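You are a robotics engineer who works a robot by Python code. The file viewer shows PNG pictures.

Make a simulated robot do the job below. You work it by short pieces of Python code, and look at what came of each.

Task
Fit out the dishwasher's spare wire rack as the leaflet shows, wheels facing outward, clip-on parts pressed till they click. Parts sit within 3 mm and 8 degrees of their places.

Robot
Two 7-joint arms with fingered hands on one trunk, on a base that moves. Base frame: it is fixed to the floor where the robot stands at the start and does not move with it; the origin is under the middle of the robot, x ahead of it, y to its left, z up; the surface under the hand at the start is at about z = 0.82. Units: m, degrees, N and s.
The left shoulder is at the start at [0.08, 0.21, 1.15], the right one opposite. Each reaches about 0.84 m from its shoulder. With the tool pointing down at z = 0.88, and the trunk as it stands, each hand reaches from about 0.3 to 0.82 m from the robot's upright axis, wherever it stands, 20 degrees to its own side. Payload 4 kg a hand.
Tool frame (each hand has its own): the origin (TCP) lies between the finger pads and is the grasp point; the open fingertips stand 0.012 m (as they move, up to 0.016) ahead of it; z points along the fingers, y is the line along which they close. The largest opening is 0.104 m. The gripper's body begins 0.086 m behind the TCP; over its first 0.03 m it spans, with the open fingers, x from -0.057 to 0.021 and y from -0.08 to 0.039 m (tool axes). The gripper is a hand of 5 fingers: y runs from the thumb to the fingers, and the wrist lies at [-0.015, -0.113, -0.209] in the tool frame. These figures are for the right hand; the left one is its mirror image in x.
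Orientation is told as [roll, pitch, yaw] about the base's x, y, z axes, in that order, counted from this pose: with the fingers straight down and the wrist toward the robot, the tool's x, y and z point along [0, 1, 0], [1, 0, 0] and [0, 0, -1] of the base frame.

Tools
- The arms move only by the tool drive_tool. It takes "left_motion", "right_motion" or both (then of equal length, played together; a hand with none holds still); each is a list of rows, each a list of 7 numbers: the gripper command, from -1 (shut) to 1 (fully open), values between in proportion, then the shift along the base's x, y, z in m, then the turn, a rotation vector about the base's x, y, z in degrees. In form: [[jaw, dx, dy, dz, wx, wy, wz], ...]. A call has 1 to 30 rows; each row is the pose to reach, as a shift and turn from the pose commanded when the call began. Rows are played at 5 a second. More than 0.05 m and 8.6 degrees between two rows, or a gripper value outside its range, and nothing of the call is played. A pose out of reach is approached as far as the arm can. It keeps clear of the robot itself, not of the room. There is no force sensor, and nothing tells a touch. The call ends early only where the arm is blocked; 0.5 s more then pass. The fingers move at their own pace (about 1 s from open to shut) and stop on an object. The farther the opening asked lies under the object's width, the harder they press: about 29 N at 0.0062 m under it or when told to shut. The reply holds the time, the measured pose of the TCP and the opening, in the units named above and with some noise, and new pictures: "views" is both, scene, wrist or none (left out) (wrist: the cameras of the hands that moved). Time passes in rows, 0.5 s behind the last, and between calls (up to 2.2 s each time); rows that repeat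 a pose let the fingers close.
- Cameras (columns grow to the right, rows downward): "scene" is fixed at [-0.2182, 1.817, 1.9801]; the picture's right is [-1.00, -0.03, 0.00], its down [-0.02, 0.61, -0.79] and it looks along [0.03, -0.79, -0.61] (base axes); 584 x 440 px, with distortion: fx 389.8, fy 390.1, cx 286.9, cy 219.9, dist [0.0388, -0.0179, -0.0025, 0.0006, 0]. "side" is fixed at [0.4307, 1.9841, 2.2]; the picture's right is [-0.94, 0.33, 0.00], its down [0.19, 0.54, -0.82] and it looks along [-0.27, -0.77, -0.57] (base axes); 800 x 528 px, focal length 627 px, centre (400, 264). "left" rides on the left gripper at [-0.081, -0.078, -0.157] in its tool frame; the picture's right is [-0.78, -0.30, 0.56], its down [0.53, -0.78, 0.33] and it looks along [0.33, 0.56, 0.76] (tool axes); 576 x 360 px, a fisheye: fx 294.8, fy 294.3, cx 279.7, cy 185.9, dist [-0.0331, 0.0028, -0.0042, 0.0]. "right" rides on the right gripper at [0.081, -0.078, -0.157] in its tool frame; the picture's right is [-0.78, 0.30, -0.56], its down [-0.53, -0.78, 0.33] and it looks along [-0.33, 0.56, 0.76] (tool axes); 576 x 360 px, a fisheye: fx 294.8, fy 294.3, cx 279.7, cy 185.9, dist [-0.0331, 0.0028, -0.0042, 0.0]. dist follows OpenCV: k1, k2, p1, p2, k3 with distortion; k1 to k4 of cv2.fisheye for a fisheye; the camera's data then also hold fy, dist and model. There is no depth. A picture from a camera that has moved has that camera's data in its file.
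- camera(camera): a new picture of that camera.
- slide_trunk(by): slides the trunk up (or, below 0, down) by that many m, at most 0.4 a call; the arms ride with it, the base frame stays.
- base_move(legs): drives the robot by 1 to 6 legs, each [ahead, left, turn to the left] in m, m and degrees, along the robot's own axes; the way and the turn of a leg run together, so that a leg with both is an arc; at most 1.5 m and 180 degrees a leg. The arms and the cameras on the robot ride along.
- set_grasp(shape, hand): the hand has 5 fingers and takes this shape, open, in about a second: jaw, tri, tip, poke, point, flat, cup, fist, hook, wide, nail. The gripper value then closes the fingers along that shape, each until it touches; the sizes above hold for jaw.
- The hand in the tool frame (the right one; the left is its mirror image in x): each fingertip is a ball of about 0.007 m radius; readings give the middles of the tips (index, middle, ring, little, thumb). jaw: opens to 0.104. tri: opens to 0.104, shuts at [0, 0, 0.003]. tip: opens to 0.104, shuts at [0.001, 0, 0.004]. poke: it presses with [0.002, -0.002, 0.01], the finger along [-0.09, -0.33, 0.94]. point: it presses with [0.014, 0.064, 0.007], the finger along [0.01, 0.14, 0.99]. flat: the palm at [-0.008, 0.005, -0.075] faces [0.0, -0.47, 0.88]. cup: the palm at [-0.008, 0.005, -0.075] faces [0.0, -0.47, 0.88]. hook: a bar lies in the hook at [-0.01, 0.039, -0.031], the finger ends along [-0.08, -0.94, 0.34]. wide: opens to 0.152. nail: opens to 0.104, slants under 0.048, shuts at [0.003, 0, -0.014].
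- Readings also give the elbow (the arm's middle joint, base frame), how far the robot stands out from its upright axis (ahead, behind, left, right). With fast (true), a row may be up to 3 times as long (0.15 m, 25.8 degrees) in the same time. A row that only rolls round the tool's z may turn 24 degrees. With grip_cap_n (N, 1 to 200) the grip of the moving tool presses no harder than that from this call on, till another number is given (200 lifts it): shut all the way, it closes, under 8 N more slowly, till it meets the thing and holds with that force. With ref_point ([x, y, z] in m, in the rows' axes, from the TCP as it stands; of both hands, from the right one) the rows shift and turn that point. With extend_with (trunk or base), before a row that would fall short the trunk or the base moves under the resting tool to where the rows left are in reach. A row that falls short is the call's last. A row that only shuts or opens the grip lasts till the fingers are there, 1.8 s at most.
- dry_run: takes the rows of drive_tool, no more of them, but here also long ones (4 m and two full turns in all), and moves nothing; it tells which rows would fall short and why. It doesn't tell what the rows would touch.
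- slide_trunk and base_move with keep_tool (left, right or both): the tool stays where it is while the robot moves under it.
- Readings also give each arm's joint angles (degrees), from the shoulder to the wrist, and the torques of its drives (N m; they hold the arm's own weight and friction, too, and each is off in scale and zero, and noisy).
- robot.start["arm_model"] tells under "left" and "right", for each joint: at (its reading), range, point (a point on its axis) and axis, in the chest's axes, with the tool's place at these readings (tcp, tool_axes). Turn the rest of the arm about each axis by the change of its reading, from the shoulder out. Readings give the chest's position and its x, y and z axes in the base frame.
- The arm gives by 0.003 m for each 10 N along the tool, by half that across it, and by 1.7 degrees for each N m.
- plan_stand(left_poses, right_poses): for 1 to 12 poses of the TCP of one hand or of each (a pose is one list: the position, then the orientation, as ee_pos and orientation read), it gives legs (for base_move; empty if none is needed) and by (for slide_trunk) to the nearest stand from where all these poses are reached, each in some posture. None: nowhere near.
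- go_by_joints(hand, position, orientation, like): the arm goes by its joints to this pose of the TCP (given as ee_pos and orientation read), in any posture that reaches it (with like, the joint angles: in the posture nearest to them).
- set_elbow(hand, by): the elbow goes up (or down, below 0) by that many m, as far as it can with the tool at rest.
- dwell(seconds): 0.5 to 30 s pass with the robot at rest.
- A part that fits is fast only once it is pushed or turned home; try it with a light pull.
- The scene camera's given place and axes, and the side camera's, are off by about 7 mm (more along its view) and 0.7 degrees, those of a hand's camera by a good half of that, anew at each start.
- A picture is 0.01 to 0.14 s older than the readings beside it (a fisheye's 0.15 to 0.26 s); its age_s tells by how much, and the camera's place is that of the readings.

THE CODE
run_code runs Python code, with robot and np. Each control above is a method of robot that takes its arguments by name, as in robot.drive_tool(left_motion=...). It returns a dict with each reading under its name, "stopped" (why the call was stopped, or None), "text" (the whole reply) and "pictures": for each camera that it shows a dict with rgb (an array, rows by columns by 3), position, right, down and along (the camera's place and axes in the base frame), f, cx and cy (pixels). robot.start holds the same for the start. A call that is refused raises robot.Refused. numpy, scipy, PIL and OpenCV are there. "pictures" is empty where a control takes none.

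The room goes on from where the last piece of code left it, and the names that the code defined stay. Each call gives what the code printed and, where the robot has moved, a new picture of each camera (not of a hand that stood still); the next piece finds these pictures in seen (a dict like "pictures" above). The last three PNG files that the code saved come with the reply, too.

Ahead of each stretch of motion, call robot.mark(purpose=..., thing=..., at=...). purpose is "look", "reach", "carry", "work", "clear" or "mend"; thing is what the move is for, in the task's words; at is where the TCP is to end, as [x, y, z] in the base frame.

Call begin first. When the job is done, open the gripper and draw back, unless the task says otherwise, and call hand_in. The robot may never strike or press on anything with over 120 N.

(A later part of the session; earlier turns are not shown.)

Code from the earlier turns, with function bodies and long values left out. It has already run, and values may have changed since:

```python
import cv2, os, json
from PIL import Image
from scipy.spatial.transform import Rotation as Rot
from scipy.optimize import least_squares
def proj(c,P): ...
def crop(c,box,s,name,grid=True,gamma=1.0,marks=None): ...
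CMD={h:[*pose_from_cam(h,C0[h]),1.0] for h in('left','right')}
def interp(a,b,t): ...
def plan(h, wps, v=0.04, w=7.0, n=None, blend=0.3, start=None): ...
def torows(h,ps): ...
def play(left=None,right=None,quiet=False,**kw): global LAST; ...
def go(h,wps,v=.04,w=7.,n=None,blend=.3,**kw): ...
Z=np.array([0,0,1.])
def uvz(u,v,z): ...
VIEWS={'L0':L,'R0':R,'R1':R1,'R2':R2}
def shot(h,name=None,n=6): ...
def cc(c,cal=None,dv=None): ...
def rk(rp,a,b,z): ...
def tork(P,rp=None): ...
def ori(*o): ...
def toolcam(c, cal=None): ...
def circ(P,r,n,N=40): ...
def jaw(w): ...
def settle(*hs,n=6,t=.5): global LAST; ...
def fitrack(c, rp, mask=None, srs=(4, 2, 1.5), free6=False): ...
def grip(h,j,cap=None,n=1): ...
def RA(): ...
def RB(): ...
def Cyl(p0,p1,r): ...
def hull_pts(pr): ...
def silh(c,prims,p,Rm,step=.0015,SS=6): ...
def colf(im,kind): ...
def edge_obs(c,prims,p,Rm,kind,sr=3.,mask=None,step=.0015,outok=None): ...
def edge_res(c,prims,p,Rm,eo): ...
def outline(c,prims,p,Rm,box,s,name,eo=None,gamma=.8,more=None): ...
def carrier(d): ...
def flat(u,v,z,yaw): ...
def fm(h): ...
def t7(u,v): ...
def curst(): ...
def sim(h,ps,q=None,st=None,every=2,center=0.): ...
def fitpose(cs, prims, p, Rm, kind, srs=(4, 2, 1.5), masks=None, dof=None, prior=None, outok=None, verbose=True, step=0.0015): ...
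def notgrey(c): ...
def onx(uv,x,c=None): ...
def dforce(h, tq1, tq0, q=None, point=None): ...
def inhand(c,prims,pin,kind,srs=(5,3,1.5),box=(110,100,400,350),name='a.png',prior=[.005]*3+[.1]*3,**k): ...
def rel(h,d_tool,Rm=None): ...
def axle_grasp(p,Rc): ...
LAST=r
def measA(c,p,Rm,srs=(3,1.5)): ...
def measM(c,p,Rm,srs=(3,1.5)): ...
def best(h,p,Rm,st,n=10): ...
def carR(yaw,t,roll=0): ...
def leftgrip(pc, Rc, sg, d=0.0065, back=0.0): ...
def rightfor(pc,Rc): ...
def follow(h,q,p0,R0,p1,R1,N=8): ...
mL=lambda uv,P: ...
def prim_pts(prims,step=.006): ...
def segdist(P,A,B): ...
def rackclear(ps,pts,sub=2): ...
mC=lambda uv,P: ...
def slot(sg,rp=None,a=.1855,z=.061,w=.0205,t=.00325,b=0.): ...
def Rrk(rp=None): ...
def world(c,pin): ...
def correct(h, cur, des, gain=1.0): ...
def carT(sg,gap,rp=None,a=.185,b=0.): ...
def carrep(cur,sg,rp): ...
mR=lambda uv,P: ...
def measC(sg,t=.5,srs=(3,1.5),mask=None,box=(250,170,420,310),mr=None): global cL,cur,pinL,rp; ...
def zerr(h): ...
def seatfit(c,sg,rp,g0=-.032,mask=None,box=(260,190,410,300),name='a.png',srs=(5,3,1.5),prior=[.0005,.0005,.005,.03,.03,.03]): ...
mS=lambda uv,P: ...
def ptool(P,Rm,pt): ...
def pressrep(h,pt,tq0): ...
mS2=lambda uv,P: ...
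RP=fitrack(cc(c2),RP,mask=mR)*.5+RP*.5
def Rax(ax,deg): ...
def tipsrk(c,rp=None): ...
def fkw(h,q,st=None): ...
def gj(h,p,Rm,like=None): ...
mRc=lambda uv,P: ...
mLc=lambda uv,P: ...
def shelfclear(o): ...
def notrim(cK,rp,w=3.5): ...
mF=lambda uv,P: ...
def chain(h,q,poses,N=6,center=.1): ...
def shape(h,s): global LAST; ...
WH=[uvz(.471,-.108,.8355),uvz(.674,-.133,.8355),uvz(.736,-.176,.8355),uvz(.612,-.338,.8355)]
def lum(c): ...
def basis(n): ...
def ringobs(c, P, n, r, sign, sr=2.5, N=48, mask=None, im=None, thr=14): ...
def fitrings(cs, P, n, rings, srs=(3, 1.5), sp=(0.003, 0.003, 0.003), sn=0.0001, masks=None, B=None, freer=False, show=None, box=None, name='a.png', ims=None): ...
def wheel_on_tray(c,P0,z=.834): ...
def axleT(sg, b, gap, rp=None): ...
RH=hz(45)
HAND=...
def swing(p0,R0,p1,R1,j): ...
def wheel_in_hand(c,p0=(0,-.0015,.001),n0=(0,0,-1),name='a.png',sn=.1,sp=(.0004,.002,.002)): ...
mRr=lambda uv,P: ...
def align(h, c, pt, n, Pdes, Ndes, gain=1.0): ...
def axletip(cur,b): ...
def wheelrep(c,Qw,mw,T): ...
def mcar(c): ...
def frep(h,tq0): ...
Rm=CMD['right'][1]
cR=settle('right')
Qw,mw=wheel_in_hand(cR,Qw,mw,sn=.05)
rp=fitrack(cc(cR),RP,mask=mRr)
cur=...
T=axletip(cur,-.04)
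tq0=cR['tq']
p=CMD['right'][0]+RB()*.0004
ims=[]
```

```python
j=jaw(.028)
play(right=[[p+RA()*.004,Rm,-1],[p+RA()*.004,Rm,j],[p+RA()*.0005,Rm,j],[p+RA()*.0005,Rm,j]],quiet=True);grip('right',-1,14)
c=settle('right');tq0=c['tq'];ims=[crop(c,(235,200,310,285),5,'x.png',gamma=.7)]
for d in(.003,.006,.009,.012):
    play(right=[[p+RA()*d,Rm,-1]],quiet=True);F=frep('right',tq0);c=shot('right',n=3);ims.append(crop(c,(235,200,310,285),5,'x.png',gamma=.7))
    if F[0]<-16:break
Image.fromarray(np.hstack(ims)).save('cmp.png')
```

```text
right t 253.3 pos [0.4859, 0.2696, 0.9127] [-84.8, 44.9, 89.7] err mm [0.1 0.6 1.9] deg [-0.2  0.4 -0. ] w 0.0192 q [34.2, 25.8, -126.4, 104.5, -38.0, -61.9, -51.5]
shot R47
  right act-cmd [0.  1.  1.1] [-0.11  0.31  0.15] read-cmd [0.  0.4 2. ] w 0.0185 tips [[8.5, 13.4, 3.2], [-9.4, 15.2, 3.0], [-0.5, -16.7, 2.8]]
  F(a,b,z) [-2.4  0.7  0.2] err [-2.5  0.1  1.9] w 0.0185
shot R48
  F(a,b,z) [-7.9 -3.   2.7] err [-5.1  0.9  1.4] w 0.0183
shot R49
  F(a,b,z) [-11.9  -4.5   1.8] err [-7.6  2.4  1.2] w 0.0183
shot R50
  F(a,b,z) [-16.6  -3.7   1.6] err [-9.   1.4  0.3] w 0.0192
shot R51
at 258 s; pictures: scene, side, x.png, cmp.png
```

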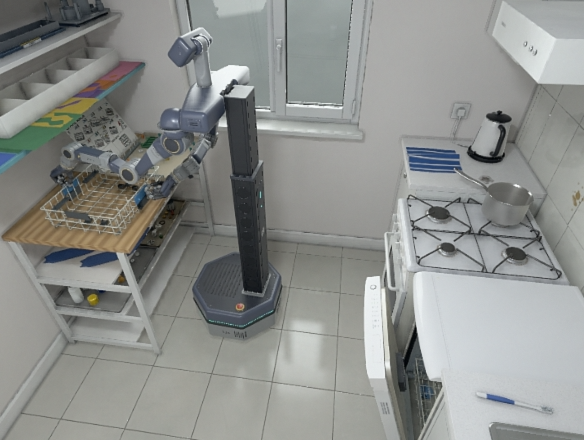

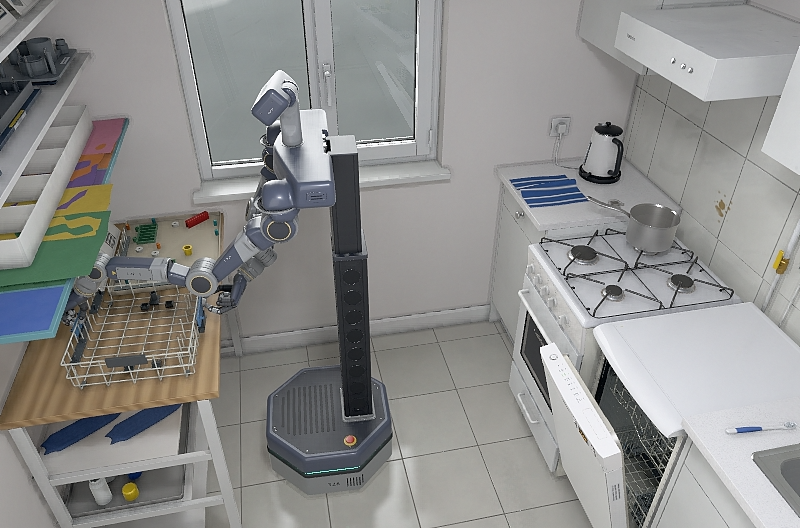

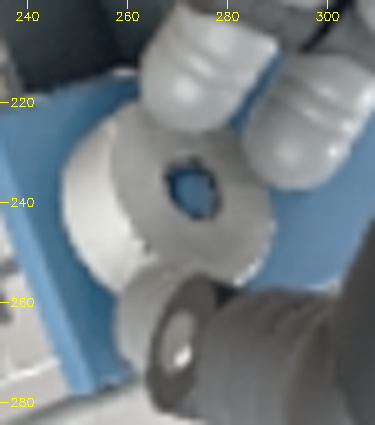

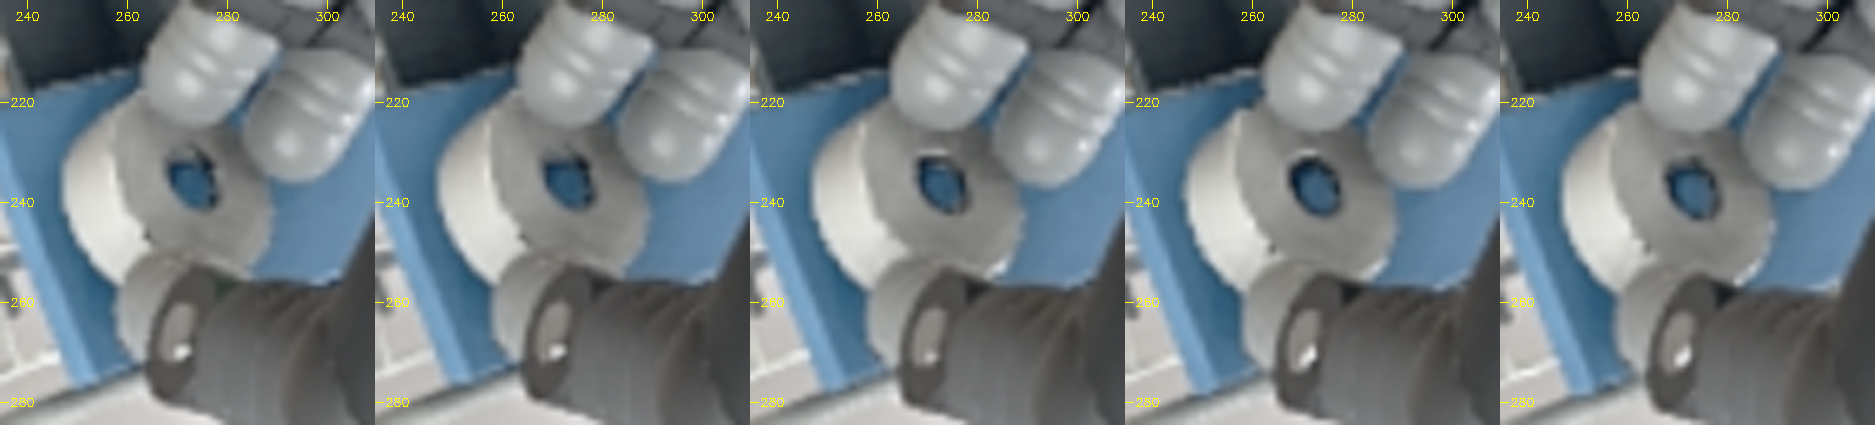

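```python
robot.mark(purpose='mend',thing='first wheel',at=(p-RA()*.012).tolist())
play(right=[[p+RA()*.005,Rm,-1],[p+RA()*.001,Rm,-1],[p+RA()*.001,Rm,j],[p-RA()*.006,Rm,j],[p-RA()*.013,Rm,j]],quiet=True)
cR,cL=settle('right','left');print(tipsrk(cL))
rp=fitrack(cc(cR),RP,mask=mRr)
def wheel_on_axle(c,rp,sg,b,name='a.png',cur=None):
    tp,tR=c['pose'];T=rk(rp,sg*.1985,b,.0805) if cur is None else axletip(cur,b);n=sg*Rrk(rp)[:,0]
    Q,m=wheel_in_hand(c,(T-tp)@tR,n@tR,name=name,sn=.1,sp=(.002,.002,.002));P=tp+tR@Q;print('outer face (a,b,z)',(tork(P,rp)*1e3).round(1),'axis',((tR@m)@Rrk(rp)).round(3));return P,tR@m
wheel_on_axle(cR,rp,-1,-.04)
crop(cR,(210,190,320,300),8,'b.png',gamma=.8);
```

```text
shot R52
  right act-cmd [ 1.1  1.1 -0.5] [-0.09 -0.1   0.1 ] read-cmd [ 0.7  0.3 -0.7] w 0.0294 tips [[8.8, 21.3, 3.5], [-9.0, 20.4, 3.7], [-1.4, -21.5, 3.5]]
shot L60
  left act-cmd [ 3.1  5.2 -2.5] [-0.36 -0.57 -0.06] read-cmd [ 1.4  3.1 -2.2] w 0.0064 tips [[-8.5, 10.5, 3.3], [7.5, 10.5, 3.8], [0.5, -7.7, 2.4]]
[[192.5, 9.9, 93.7], [192.6, 25.9, 93.0], [174.3, 19.1, 94.1]]
fitrack n 332 med 0.32 uvz [0.663  0.3464 0.8315] yaw -9.90 []
wheel [43, 25, 21] med 0.18 [ 1.8 -3.4 19.1] [ 0.012  0.118 -0.993] sd [ 0.3  0.4  0.9 11.1 19.7]
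outer face (a,b,z) [-200.2  -40.2   78.9] axis [-0.999 -0.03  -0.036]
at 261 s; pictures: scene, right, side, a.png, b.png
```

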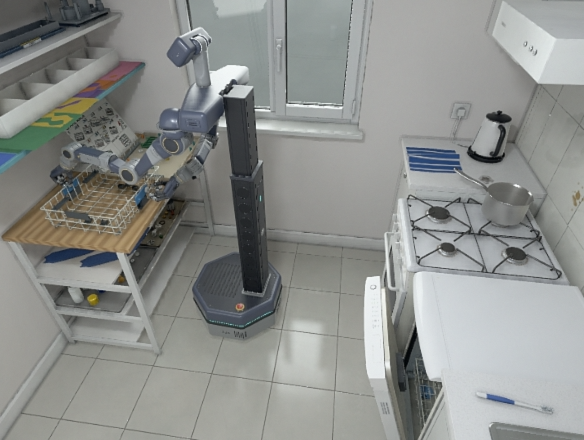

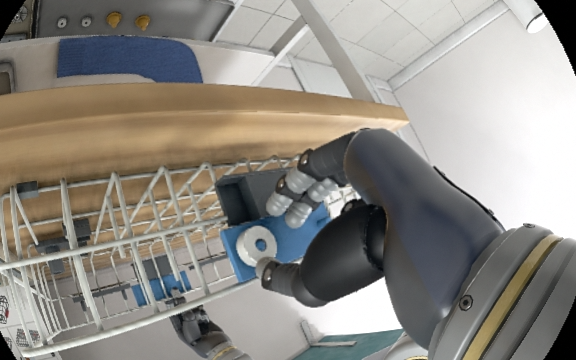

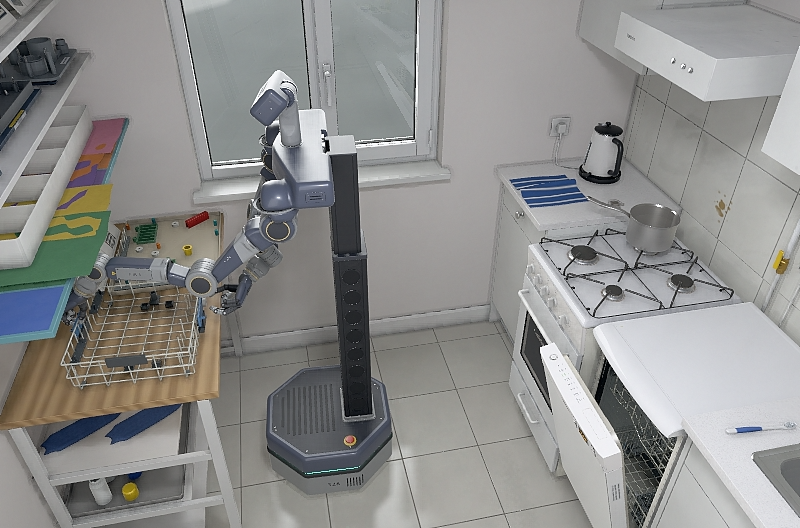

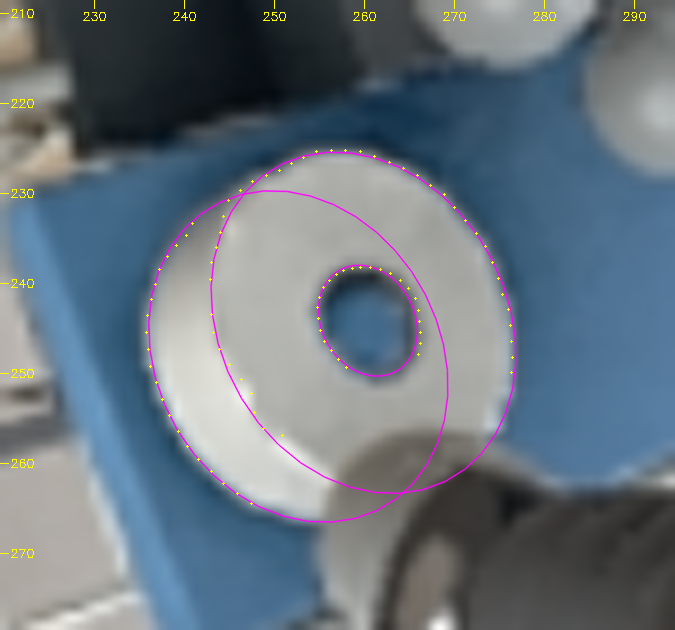

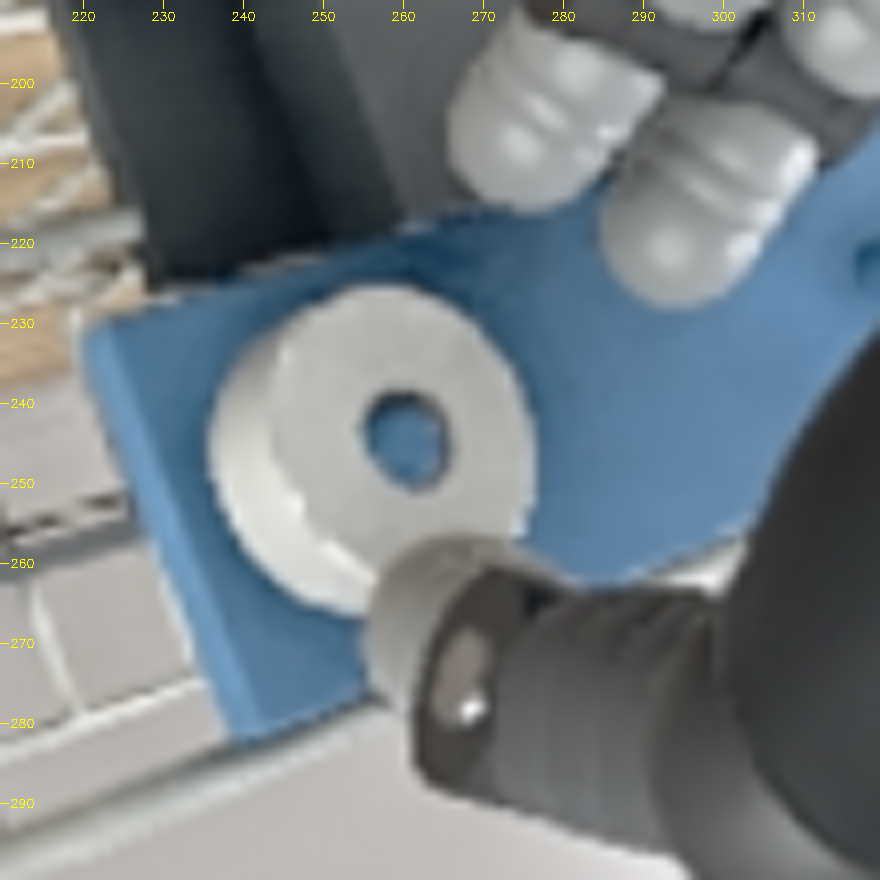

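```python
tp,tR=cR['pose'];Pw=rk(rp,-.2002,-.040,.0795);off=CMD['right'][0]-tp
pF=ptool(Pw,RH,np.array([0,.002,.0125]))+off
robot.mark(purpose='work',thing='first wheel',at=pF.tolist())
play(right=[[pF-RA()*.007,interp([pF,Rm,0],[pF,RH,0],.6)[1],-1],[pF-RA()*.006,RH,-1],[pF-RA()*.006,RH,-1],[pF-RA()*.005,RH,-1],[pF-RA()*.003,RH,-1]],grip_cap_n=20)
c=settle('right');tq0=c['tq'];ims=[crop(c,(230,200,305,285),5,'x.png',gamma=.7)]
for d in(.001,.004,.007,.010,.013):
    play(right=[[pF+RA()*d,RH,-1]],quiet=True);F=frep('right',tq0);c=shot('right',n=3);ims.append(crop(c,(230,200,305,285),5,'x.png',gamma=.7))
    if F[0]<-18:break
Image.fromarray(np.vstack([np.hstack(ims[:3]),np.hstack((ims[3:]+ims[:3])[:3])])).save('cmp.png')
```

```text
right t 262.5 pos [0.4754, 0.268, 0.9108] [-89.9, 45.0, 80.1] err mm [-0.5  0.2 -2.1] deg [ 0.   0.1 -0.1] w 0.0 q [33.6, 19.9, -127.6, 100.8, -47.9, -67.6, -47.7]
shot R53
  right act-cmd [ 1.2  0.3 -0.6] [ 0.15  0.02 -0.03] read-cmd [-0.4  0.1 -2.2] w 0.0 tips [[11.2, 0.5, 3.3], [-10.7, 0.2, 2.1], [1.0, -0.4, 0.4]]
  F(a,b,z) [-0.8 -0.  -0.1] err [ 0.2  1.  -2. ] w 0.0
shot R54
  F(a,b,z) [-4.  -1.7 -0.1] err [-1.4  1.4 -0.8] w 0.0
shot R55
  F(a,b,z) [-8.7 -2.7 -0.9] err [-4.   1.7 -0.8] w 0.0
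shot R56
  F(a,b,z) [-12.8  -3.3  -0.9] err [-6.3 -0.2 -1.2] w 0.0
shot R57
  F(a,b,z) [-18.2  -4.1  -0.6] err [-9.   0.2 -1.6] w 0.0
shot R58
at 266 s; pictures: scene, right, side, x.png, cmp.png
```

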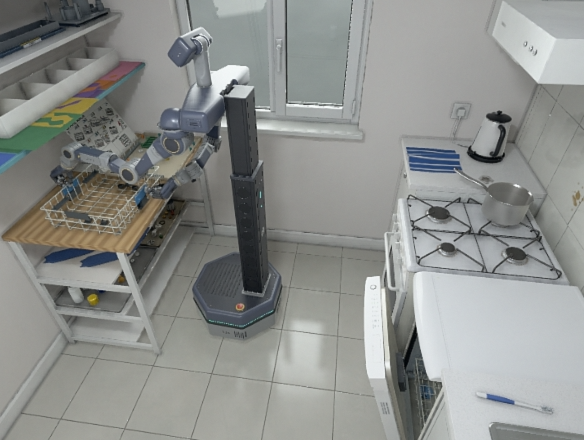

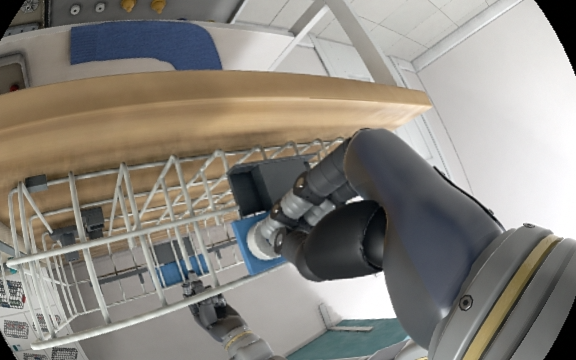

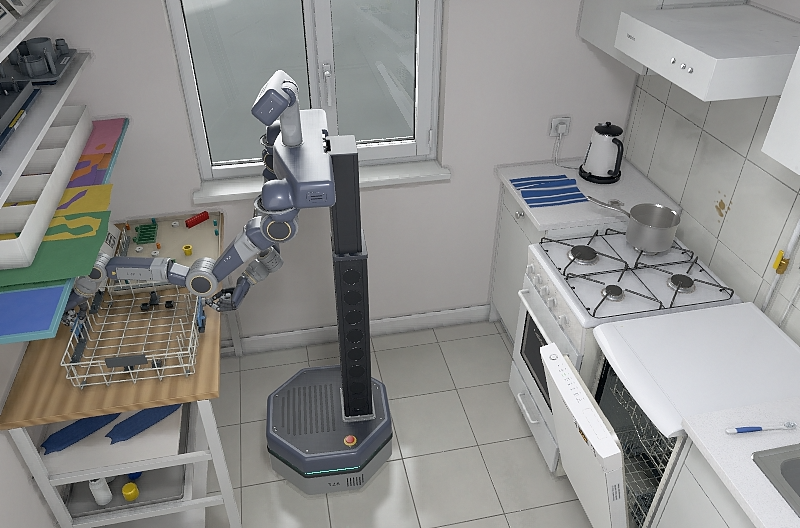

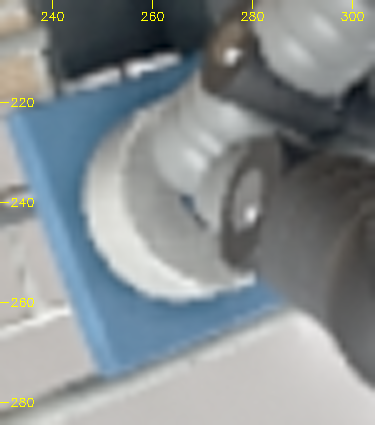

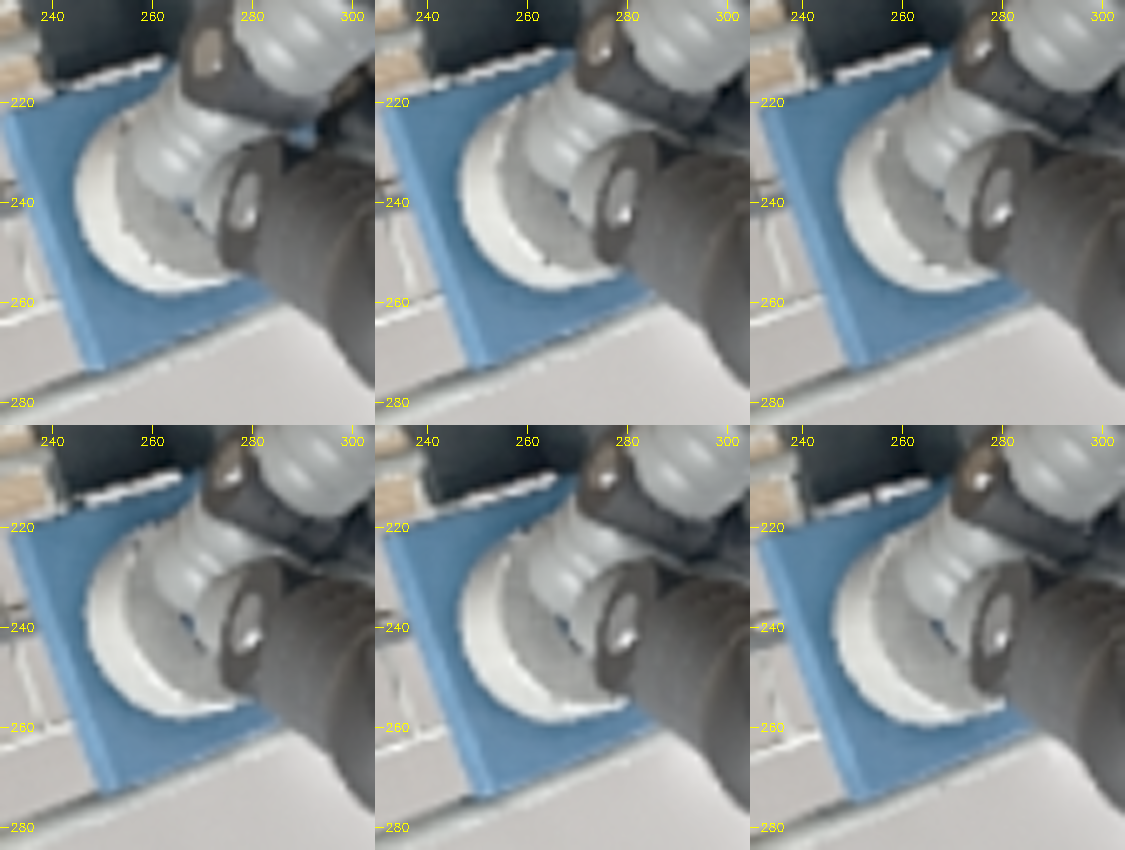

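```python
def fitwheel(c,P,n,mask,name=None,sp=(.002,.002,.002),B=None,sn=.15,srs=(3,2,1.2),hole=True):
    P=np.array(P,float);n=np.array(n,float);n/=np.linalg.norm(n);a,b=basis(n);x=np.zeros(5);B=np.eye(3) if B is None else B
    def st(x): m=n+a*x[3]+b*x[4];return P+B@x[:3],m/np.linalg.norm(m)
    rings=[(0,.01392),(-.010,.0140)]+([(0,.00452)] if hole else [])
    def res(x,O):
        Q,m=st(x);out=[]
        for (off,r),o in zip(rings,O):
            if len(o)==0:continue
            rad=o[:,:3]-np.outer(o[:,:3]@m,m);rad/=np.linalg.norm(rad,axis=1,keepdims=True);out.append(((proj(c,Q+m*off+r*rad)-o[:,3:5])*o[:,5:7]).sum(1)/.35)
        return np.concatenate(out+[x/np.r_[sp,sn,sn]])
    for sr in srs:
        Q,m=st(x);O=[ringobs(c,Q+m*off,m,r,0,sr,N=64 if r>.01 else 32,mask=mask,thr=10) for off,r in rings]
        v=c['position']-Q;v/=np.linalg.norm(v);O[1]=O[1][O[1][:,:3]@v>.15]
        r=least_squares(res,x,args=(O,),loss='cauchy',x_scale=.001);x=r.x
    Q,m=st(x);u=proj(c,Q).astype(int);box=(u[0]-36,u[1]-35,u[0]+30,u[1]+35);s=6;o=crop(c,box,s,name or 'x.png',gamma=.9,marks=[circ(Q+m*off,r_,m) for off,r_ in rings])
    for ob in O:
        for q in (ob[:,3:5]-np.array(box[:2])+.5)*s-.5: cv2.circle(o,(int(round(q[0])),int(round(q[1]))),1,(255,255,0),-1)
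    return Q,m,o
ims=[]
for k in('R52','R53','R54','R55','R56','R58'):
    c=VIEWS[k];rp_=fitrack(cc(c),RP,mask=mRr)
    cur_=seatfit(c,-1,rp_,g0=-.036,mask=lambda uv,P:((uv[:,0]<243)|(uv[:,1]>262))&(uv[:,0]<258),box=(200,180,360,310),name='x.png',srs=(3,1.5),prior=[.0003,.001,.002,.01,.005,.005])
    T=axletip(cur_,-.04)
    Q,m,o=fitwheel(cc(c),T,-RA(),(lambda uv:(uv[:,0]<258)|((uv[:,1]>245)&(uv[:,0]<272))) if k!='R52' else (lambda uv:(uv[:,1]<254)|(uv[:,0]<252)),B=Rrk(),sp=(.003,.0004,.0008),hole=k=='R52');ims.append(o)
    print('==',k,'wheel face - axle tip',((Q-T)@Rrk()*1e3).round(1),'axis',(m@Rrk()).round(3))
Image.fromarray(np.vstack([np.hstack(ims[:3]),np.hstack(ims[3:])])).save('cmp.png')
```

```text
fitrack n 332 med 0.32 uvz [0.663  0.3464 0.8315] yaw -9.90 []
fit n [53] med 0.30 d mm [-0.1 -0.1 -1. ] deg [-0.9  0.  -0.1] sd [0.31 0.32 0.42 8.29 5.93 5.17]
tongue tip (a,b,z) [-185.    -0.7   24. ] top [-185.1    0.5   99. ] rot about a,b,z [-0.9 -0.1 -0.1]
== R52 wheel face - axle tip [-0.2 -0.1 -0.8] axis [-0.999 -0.03  -0.021]
fitrack n 286 med 0.31 uvz [0.6626 0.3465 0.8315] yaw -9.95 []
fit n [45] med 0.10 d mm [ 0.   0.3 -0.4] deg [-0.1 -0.  -0. ] sd [0.3  0.23 0.31 5.52 4.94 5.01]
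tongue tip (a,b,z) [-185.     0.3   24.6] top [-185.1    0.4   99.6] rot about a,b,z [-0.1 -0.  -0. ]
== R53 wheel face - axle tip [ 0.   0.1 -0.6] axis [-0.999  0.04   0.009]
fitrack n 285 med 0.28 uvz [0.6641 0.347  0.8307] yaw -9.97 []
fit n [40] med 0.10 d mm [-0.1  0.1 -0.5] deg [-0.2 -0.  -0.1] sd [0.33 0.25 0.34 6.03 5.36 5.42]
tongue tip (a,b,z) [-185.    -0.1   24.5] top [-185.1    0.2   99.5] rot about a,b,z [-0.2 -0.1 -0.1]
== R54 wheel face - axle tip [ 0.1  0.3 -0.9] axis [-0.999  0.038 -0.038]
fitrack n 298 med 0.32 uvz [0.6638 0.347  0.8317] yaw -9.92 []
fit n [39] med 0.07 d mm [-0.1 -0.  -0.3] deg [-0.3 -0.  -0.1] sd [0.31 0.24 0.34 6.11 5.15 5.12]
tongue tip (a,b,z) [-185.    -0.2   24.7] top [-185.1    0.2   99.7] rot about a,b,z [-0.3 -0.1 -0.1]
== R55 wheel face - axle tip [ 0.2  0.1 -0.9] axis [-0.994  0.033 -0.104]
fitrack n 316 med 0.36 uvz [0.6638 0.3463 0.8306] yaw -9.87 []
fit n [38] med 0.07 d mm [ 0.   0.1 -0.2] deg [-0.4  0.  -0. ] sd [0.29 0.23 0.36 6.41 5.12 4.88]
tongue tip (a,b,z) [-185.    -0.1   24.8] top [-185.     0.4   99.8] rot about a,b,z [-0.4 -0.  -0. ]
== R56 wheel face - axle tip [ 1.2  0.1 -0.6] axis [-0.998  0.031 -0.061]
fitrack n 318 med 0.32 uvz [0.6632 0.3466 0.8315] yaw -9.90 []
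fit n [40] med 0.10 d mm [-0.   0.1 -0.3] deg [-0.3 -0.  -0.1] sd [0.3  0.23 0.36 6.43 5.44 5.08]
tongue tip (a,b,z) [-185.    -0.1   24.7] top [-185.1    0.3   99.7] rot about a,b,z [-0.3 -0.1 -0.1]
== R58 wheel face - axle tip [ 1.4  0.1 -0.7] axis [-0.995  0.017 -0.097]
at 266 s; pictures: x.png, cmp.png
```

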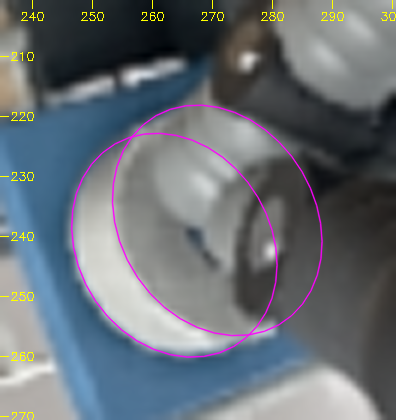

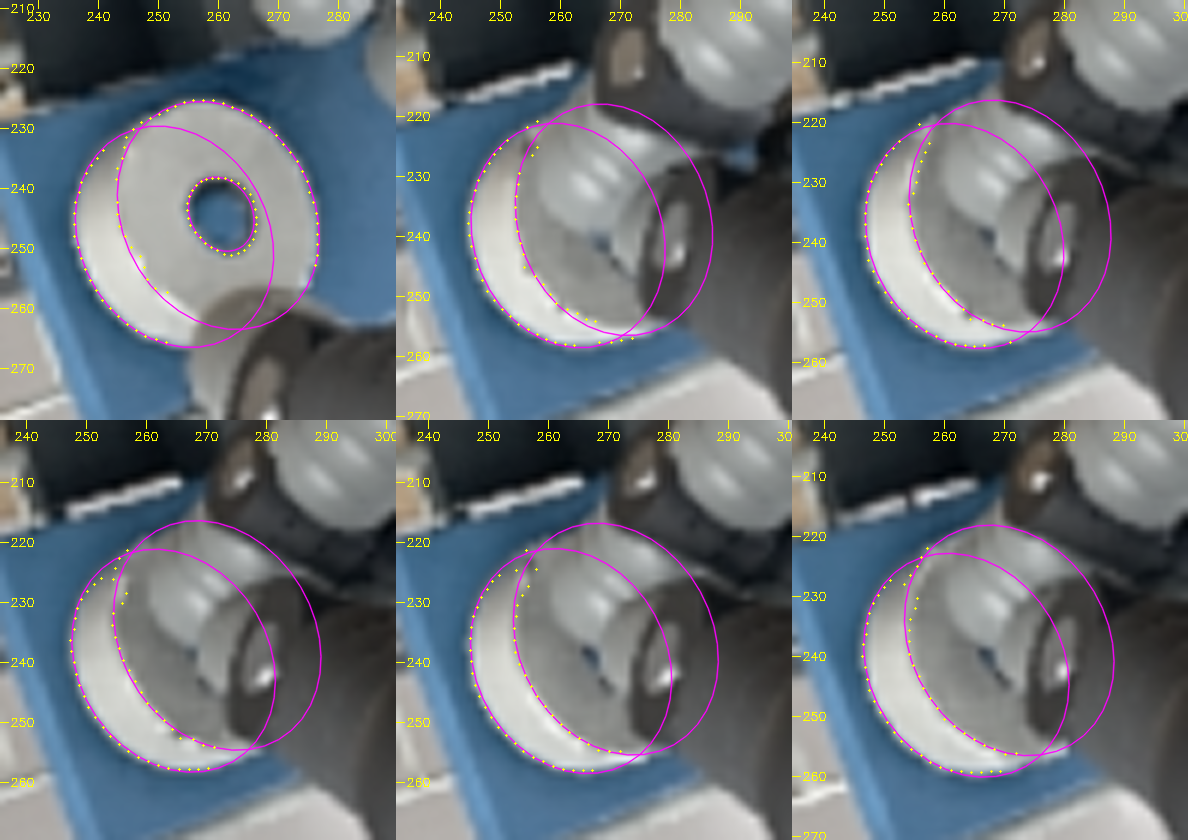

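```python
j=jaw(.034);pG=ptool(rk(rp,-.1985,-.040,.080),RH,np.array([0,-.001,.002]))+off+RA()*.001
play(right=[[pF+RA()*.005,RH,-1],[pF-RA()*.002,RH,-1],[pF-RA()*.004,RH,j],[pF-RA()*.004,RH,j]],quiet=True,grip_cap_n=200)
def look_wheel(c,b=-.04,mask=lambda uv:(uv[:,1]<258)|(uv[:,0]<252),mc=lambda uv,P:((uv[:,0]<243)|(uv[:,1]>262))&(uv[:,0]<255)):
    rp_=fitrack(cc(c),RP,mask=mRr)
    cur_=seatfit(c,-1,rp_,g0=-.036,mask=mc,box=(200,180,360,310),name='x.png',srs=(3,1.5),prior=[.0003,.001,.002,.01,.005,.005])
    T=axletip(cur_,b);Q,m,o=fitwheel(cc(c),T+RA()*.001,-RA(),mask,B=Rrk(),sp=(.003,.0004,.0008),name='a.png');Image.fromarray(o).save('a.png')
    print('== wheel face - axle tip',((Q-T)@Rrk()*1e3).round(1),'axis',(m@Rrk()).round(3));return Q,m
cR=settle('right');Q,m=look_wheel(cR);crop(cR,(215,195,315,295),8,'b.png',gamma=.8);
```

```text
shot R59
  right act-cmd [-0.2  1.7  1.4] [ 0.13 -0.13  0.12] read-cmd [-0.6  1.5  1. ] w 0.035 tips [[8.2, 23.1, 3.8], [-8.9, 23.9, 3.3], [-0.9, -25.0, 2.6]]
fitrack n 284 med 0.30 uvz [0.6621 0.3483 0.8329] yaw -9.78 []
fit n [45] med 0.19 d mm [-0.   0.2 -0.7] deg [-0.2 -0.  -0. ] sd [0.3  0.24 0.36 6.28 5.19 4.98]
tongue tip (a,b,z) [-185.     0.    24.3] top [-185.1    0.3   99.3] rot about a,b,z [-0.2 -0.1 -0. ]
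== wheel face - axle tip [ 2.  -0.  -0.2] axis [-0.997 -0.076 -0.011]
at 268 s; pictures: scene, right, side, x.png, a.png, b.png
```

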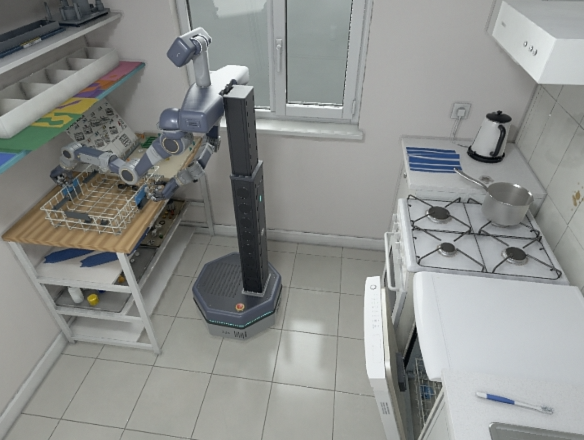

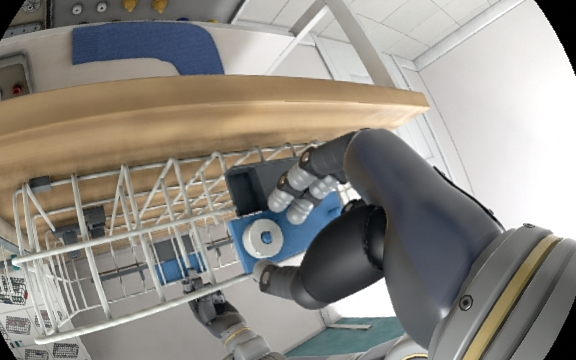

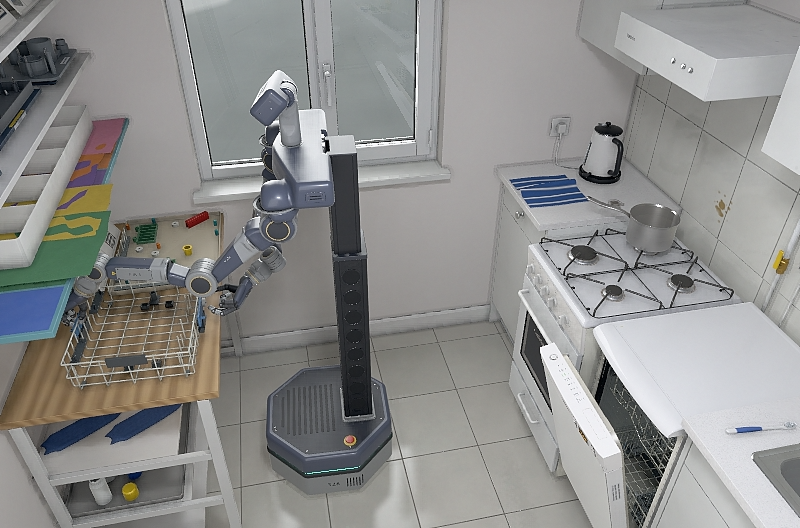

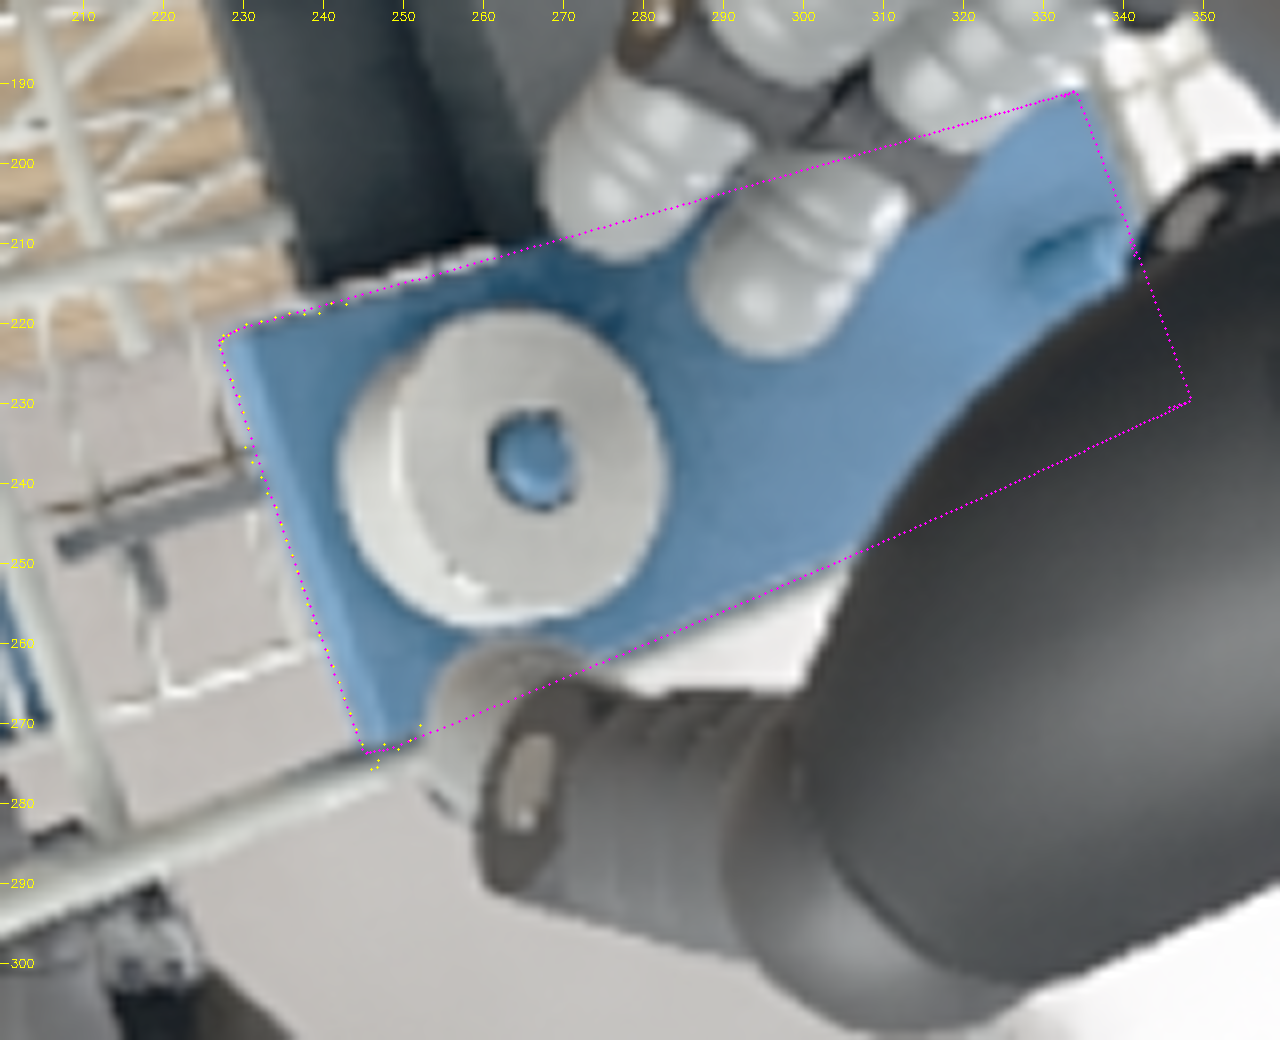

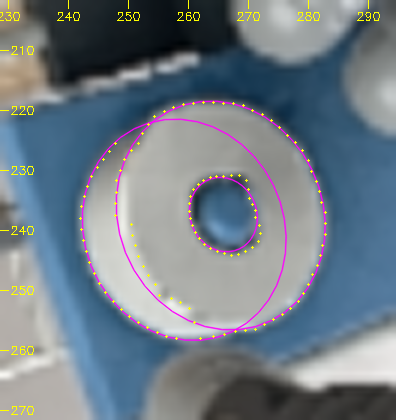

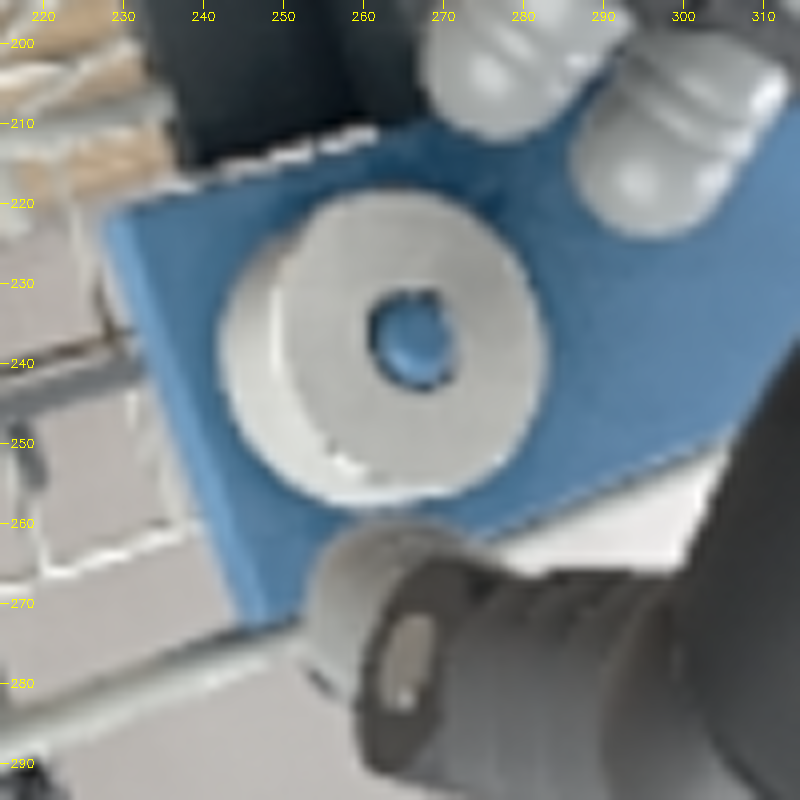

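```python
tp,tR=cR['pose'];d=(Q-tp)@tR;print(d*1e3)
pG=rel('right',d-[0,-.001,.0022])
play(right=[[pG-RA()*.005,RH,j],[pG,RH,j],[pG,RH,j]],quiet=True);grip('right',-1,10)
c=settle('right');tq0=c['tq'];ims=[crop(c,(230,200,305,285),5,'x.png',gamma=.7)]
for d in(.002,.0035,.005):
    play(right=[[pG-RA()*d,RH,-1]],quiet=True);F=frep('right',tq0);c=shot('right',n=3);ims.append(crop(c,(230,200,305,285),5,'x.png',gamma=.7))
    if F[0]>5:break
Image.fromarray(np.hstack(ims)).save('cmp.png')
```

```text
[-0.38290435  3.47852726 19.46617987]
right t 269.6 pos [0.493, 0.2692, 0.9097] [-89.9, 44.8, 80.2] err mm [ 0.5  0.8 -0.3] deg [ 0.2  0.  -0. ] w 0.0228 q [33.6, 18.9, -123.8, 99.2, -47.2, -64.1, -49.8]
shot R60
  right act-cmd [ 0.9  1.3 -0.3] [0.21 0.04 0.08] read-cmd [ 0.4  0.7 -1.3] w 0.0204 tips [[8.4, 14.6, 3.8], [-7.6, 15.2, 4.7], [-0.3, -21.5, 2.6]]
  F(a,b,z) [ 2.4  1.1 -1. ] err [ 1.3  0.  -0.3] w 0.0199
shot R61
  F(a,b,z) [2.7 0.1 0.5] err [ 2.2 -0.1 -1. ] w 0.021
shot R62
  F(a,b,z) [ 4.8  0.  -0.7] err [ 2.9  0.7 -1.1] w 0.0208
shot R63
at 272 s; pictures: scene, right, side, x.png, cmp.png
```

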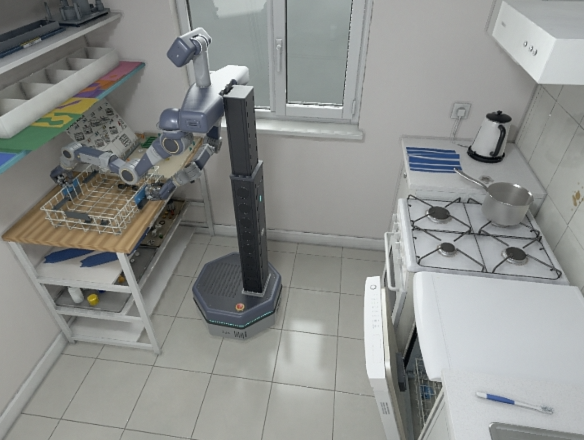

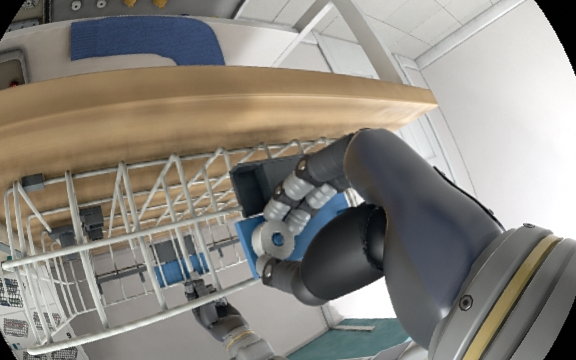

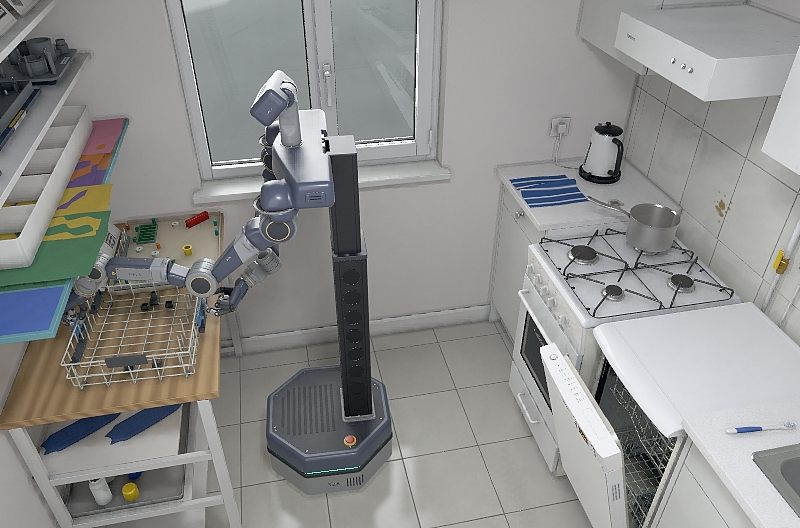

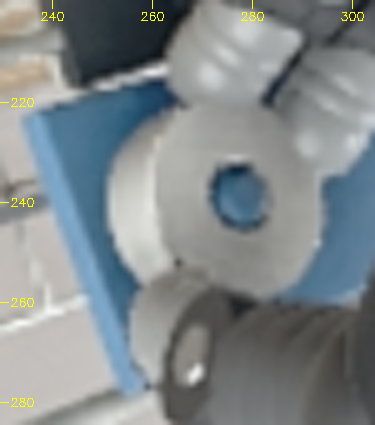

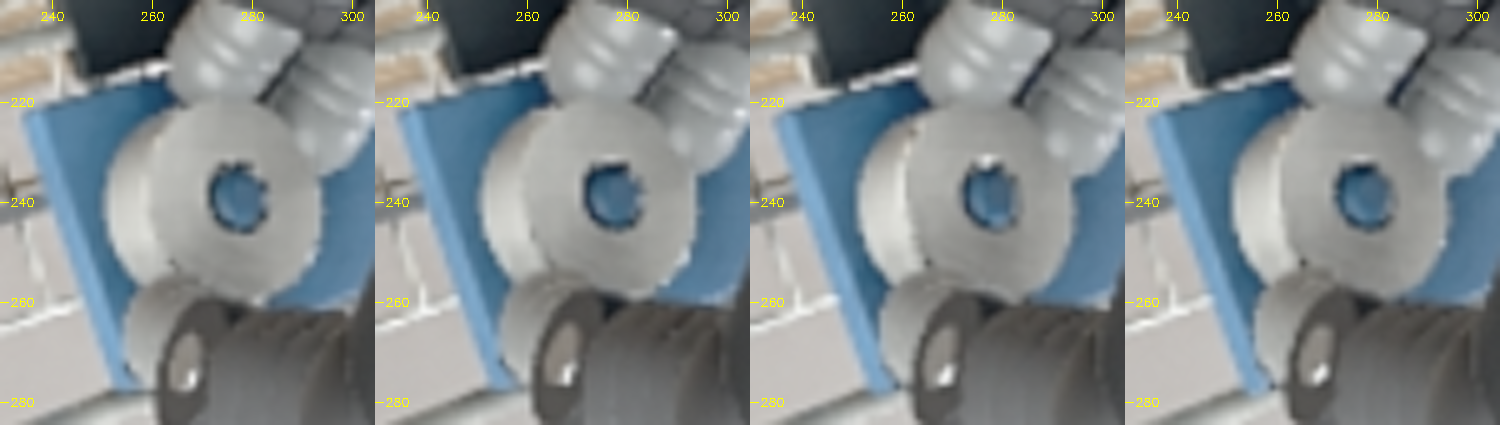

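```python
RW=ori(0,0,42);WH[1]=uvz(.6725,-.1325,.834);pH=WH[1]+Z*.04
j=jaw(.036)
robot.mark(purpose='clear',thing='first wheel',at=(pG-RA()*.04).tolist())
play(right=[[pG-RA()*.002,RH,-1],[pG-RA()*.002,RH,j]],quiet=True,grip_cap_n=200)
def mixR(R0,R1,s): return interp([np.zeros(3),R0,0],[np.zeros(3),R1,0],s)[1]
wps=[(pG-RA()*.035,RH,j,.025),(uvz(.445,.12,.99),mixR(RH,RW,.35),j),(uvz(.58,-.06,.96),mixR(RH,RW,.8),j),(pH+Z*.02,RW,jaw(.038)),(pH,RW,jaw(.038),.02)]
ps=plan('right',wps);print(len(ps),rackclear(ps,HAND))
r=robot.dry_run(right_motion=torows('right',ps));print(r['text'][:200])
if 'every row' in r['text']:
    robot.mark(purpose='reach',thing='second wheel',at=WH[1].tolist())
    play(right=ps);cR=settle('right');Q,d=wheel_on_tray(cR,WH[1]);tq0=cR['tq']
    crop(cc(cR),(160,140,360,340),5,'a.png',marks=[circ(Q,.014,Z)]);
```

```text
22 [ 19.  28.  40.  35.  29.  28.  29.  28.  30.  39.  54.  64.  77.  94. 112. 132. 151. 168. 186. 206. 216. 217.]
every row is in reach
right fingertips at the last pose, as now bent (base frame): [[0.668, -0.183, 0.87], [0.68, -0.197, 0.87], [0.664, -0.228, 0.931], [0.669, -0.238, 0.938], [0.634, -0.219, 0.871]]
right t 279.1 pos [0.6542, -0.2044, 0.8755] [-0.1, 0.2, 35.8] err mm [-0.   0.   1.5] deg [-0.2  0.1  0. ] w 0.0387 q [49.5, 67.7, -87.8, 43.9, 107.1, -55.2, -65.8]
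shot R64
  right act-cmd [1.  1.3 1.5] [-0.19  0.04 -0.  ] read-cmd [ 0.2 -0.5  1.7] w 0.0387 tips [[8.8, 25.5, 4.3], [-9.1, 25.7, 4.0], [-0.1, -27.2, 2.6]]
rings n [48, 48] med 0.16 d [2.3 0.5 0. ] tilt [-0. -0.] r [np.float64(13.92), np.float64(4.52)]
wheel in tool [-1.3  0.6 41.5]
at 280 s; pictures: scene, right, side, a.png
```

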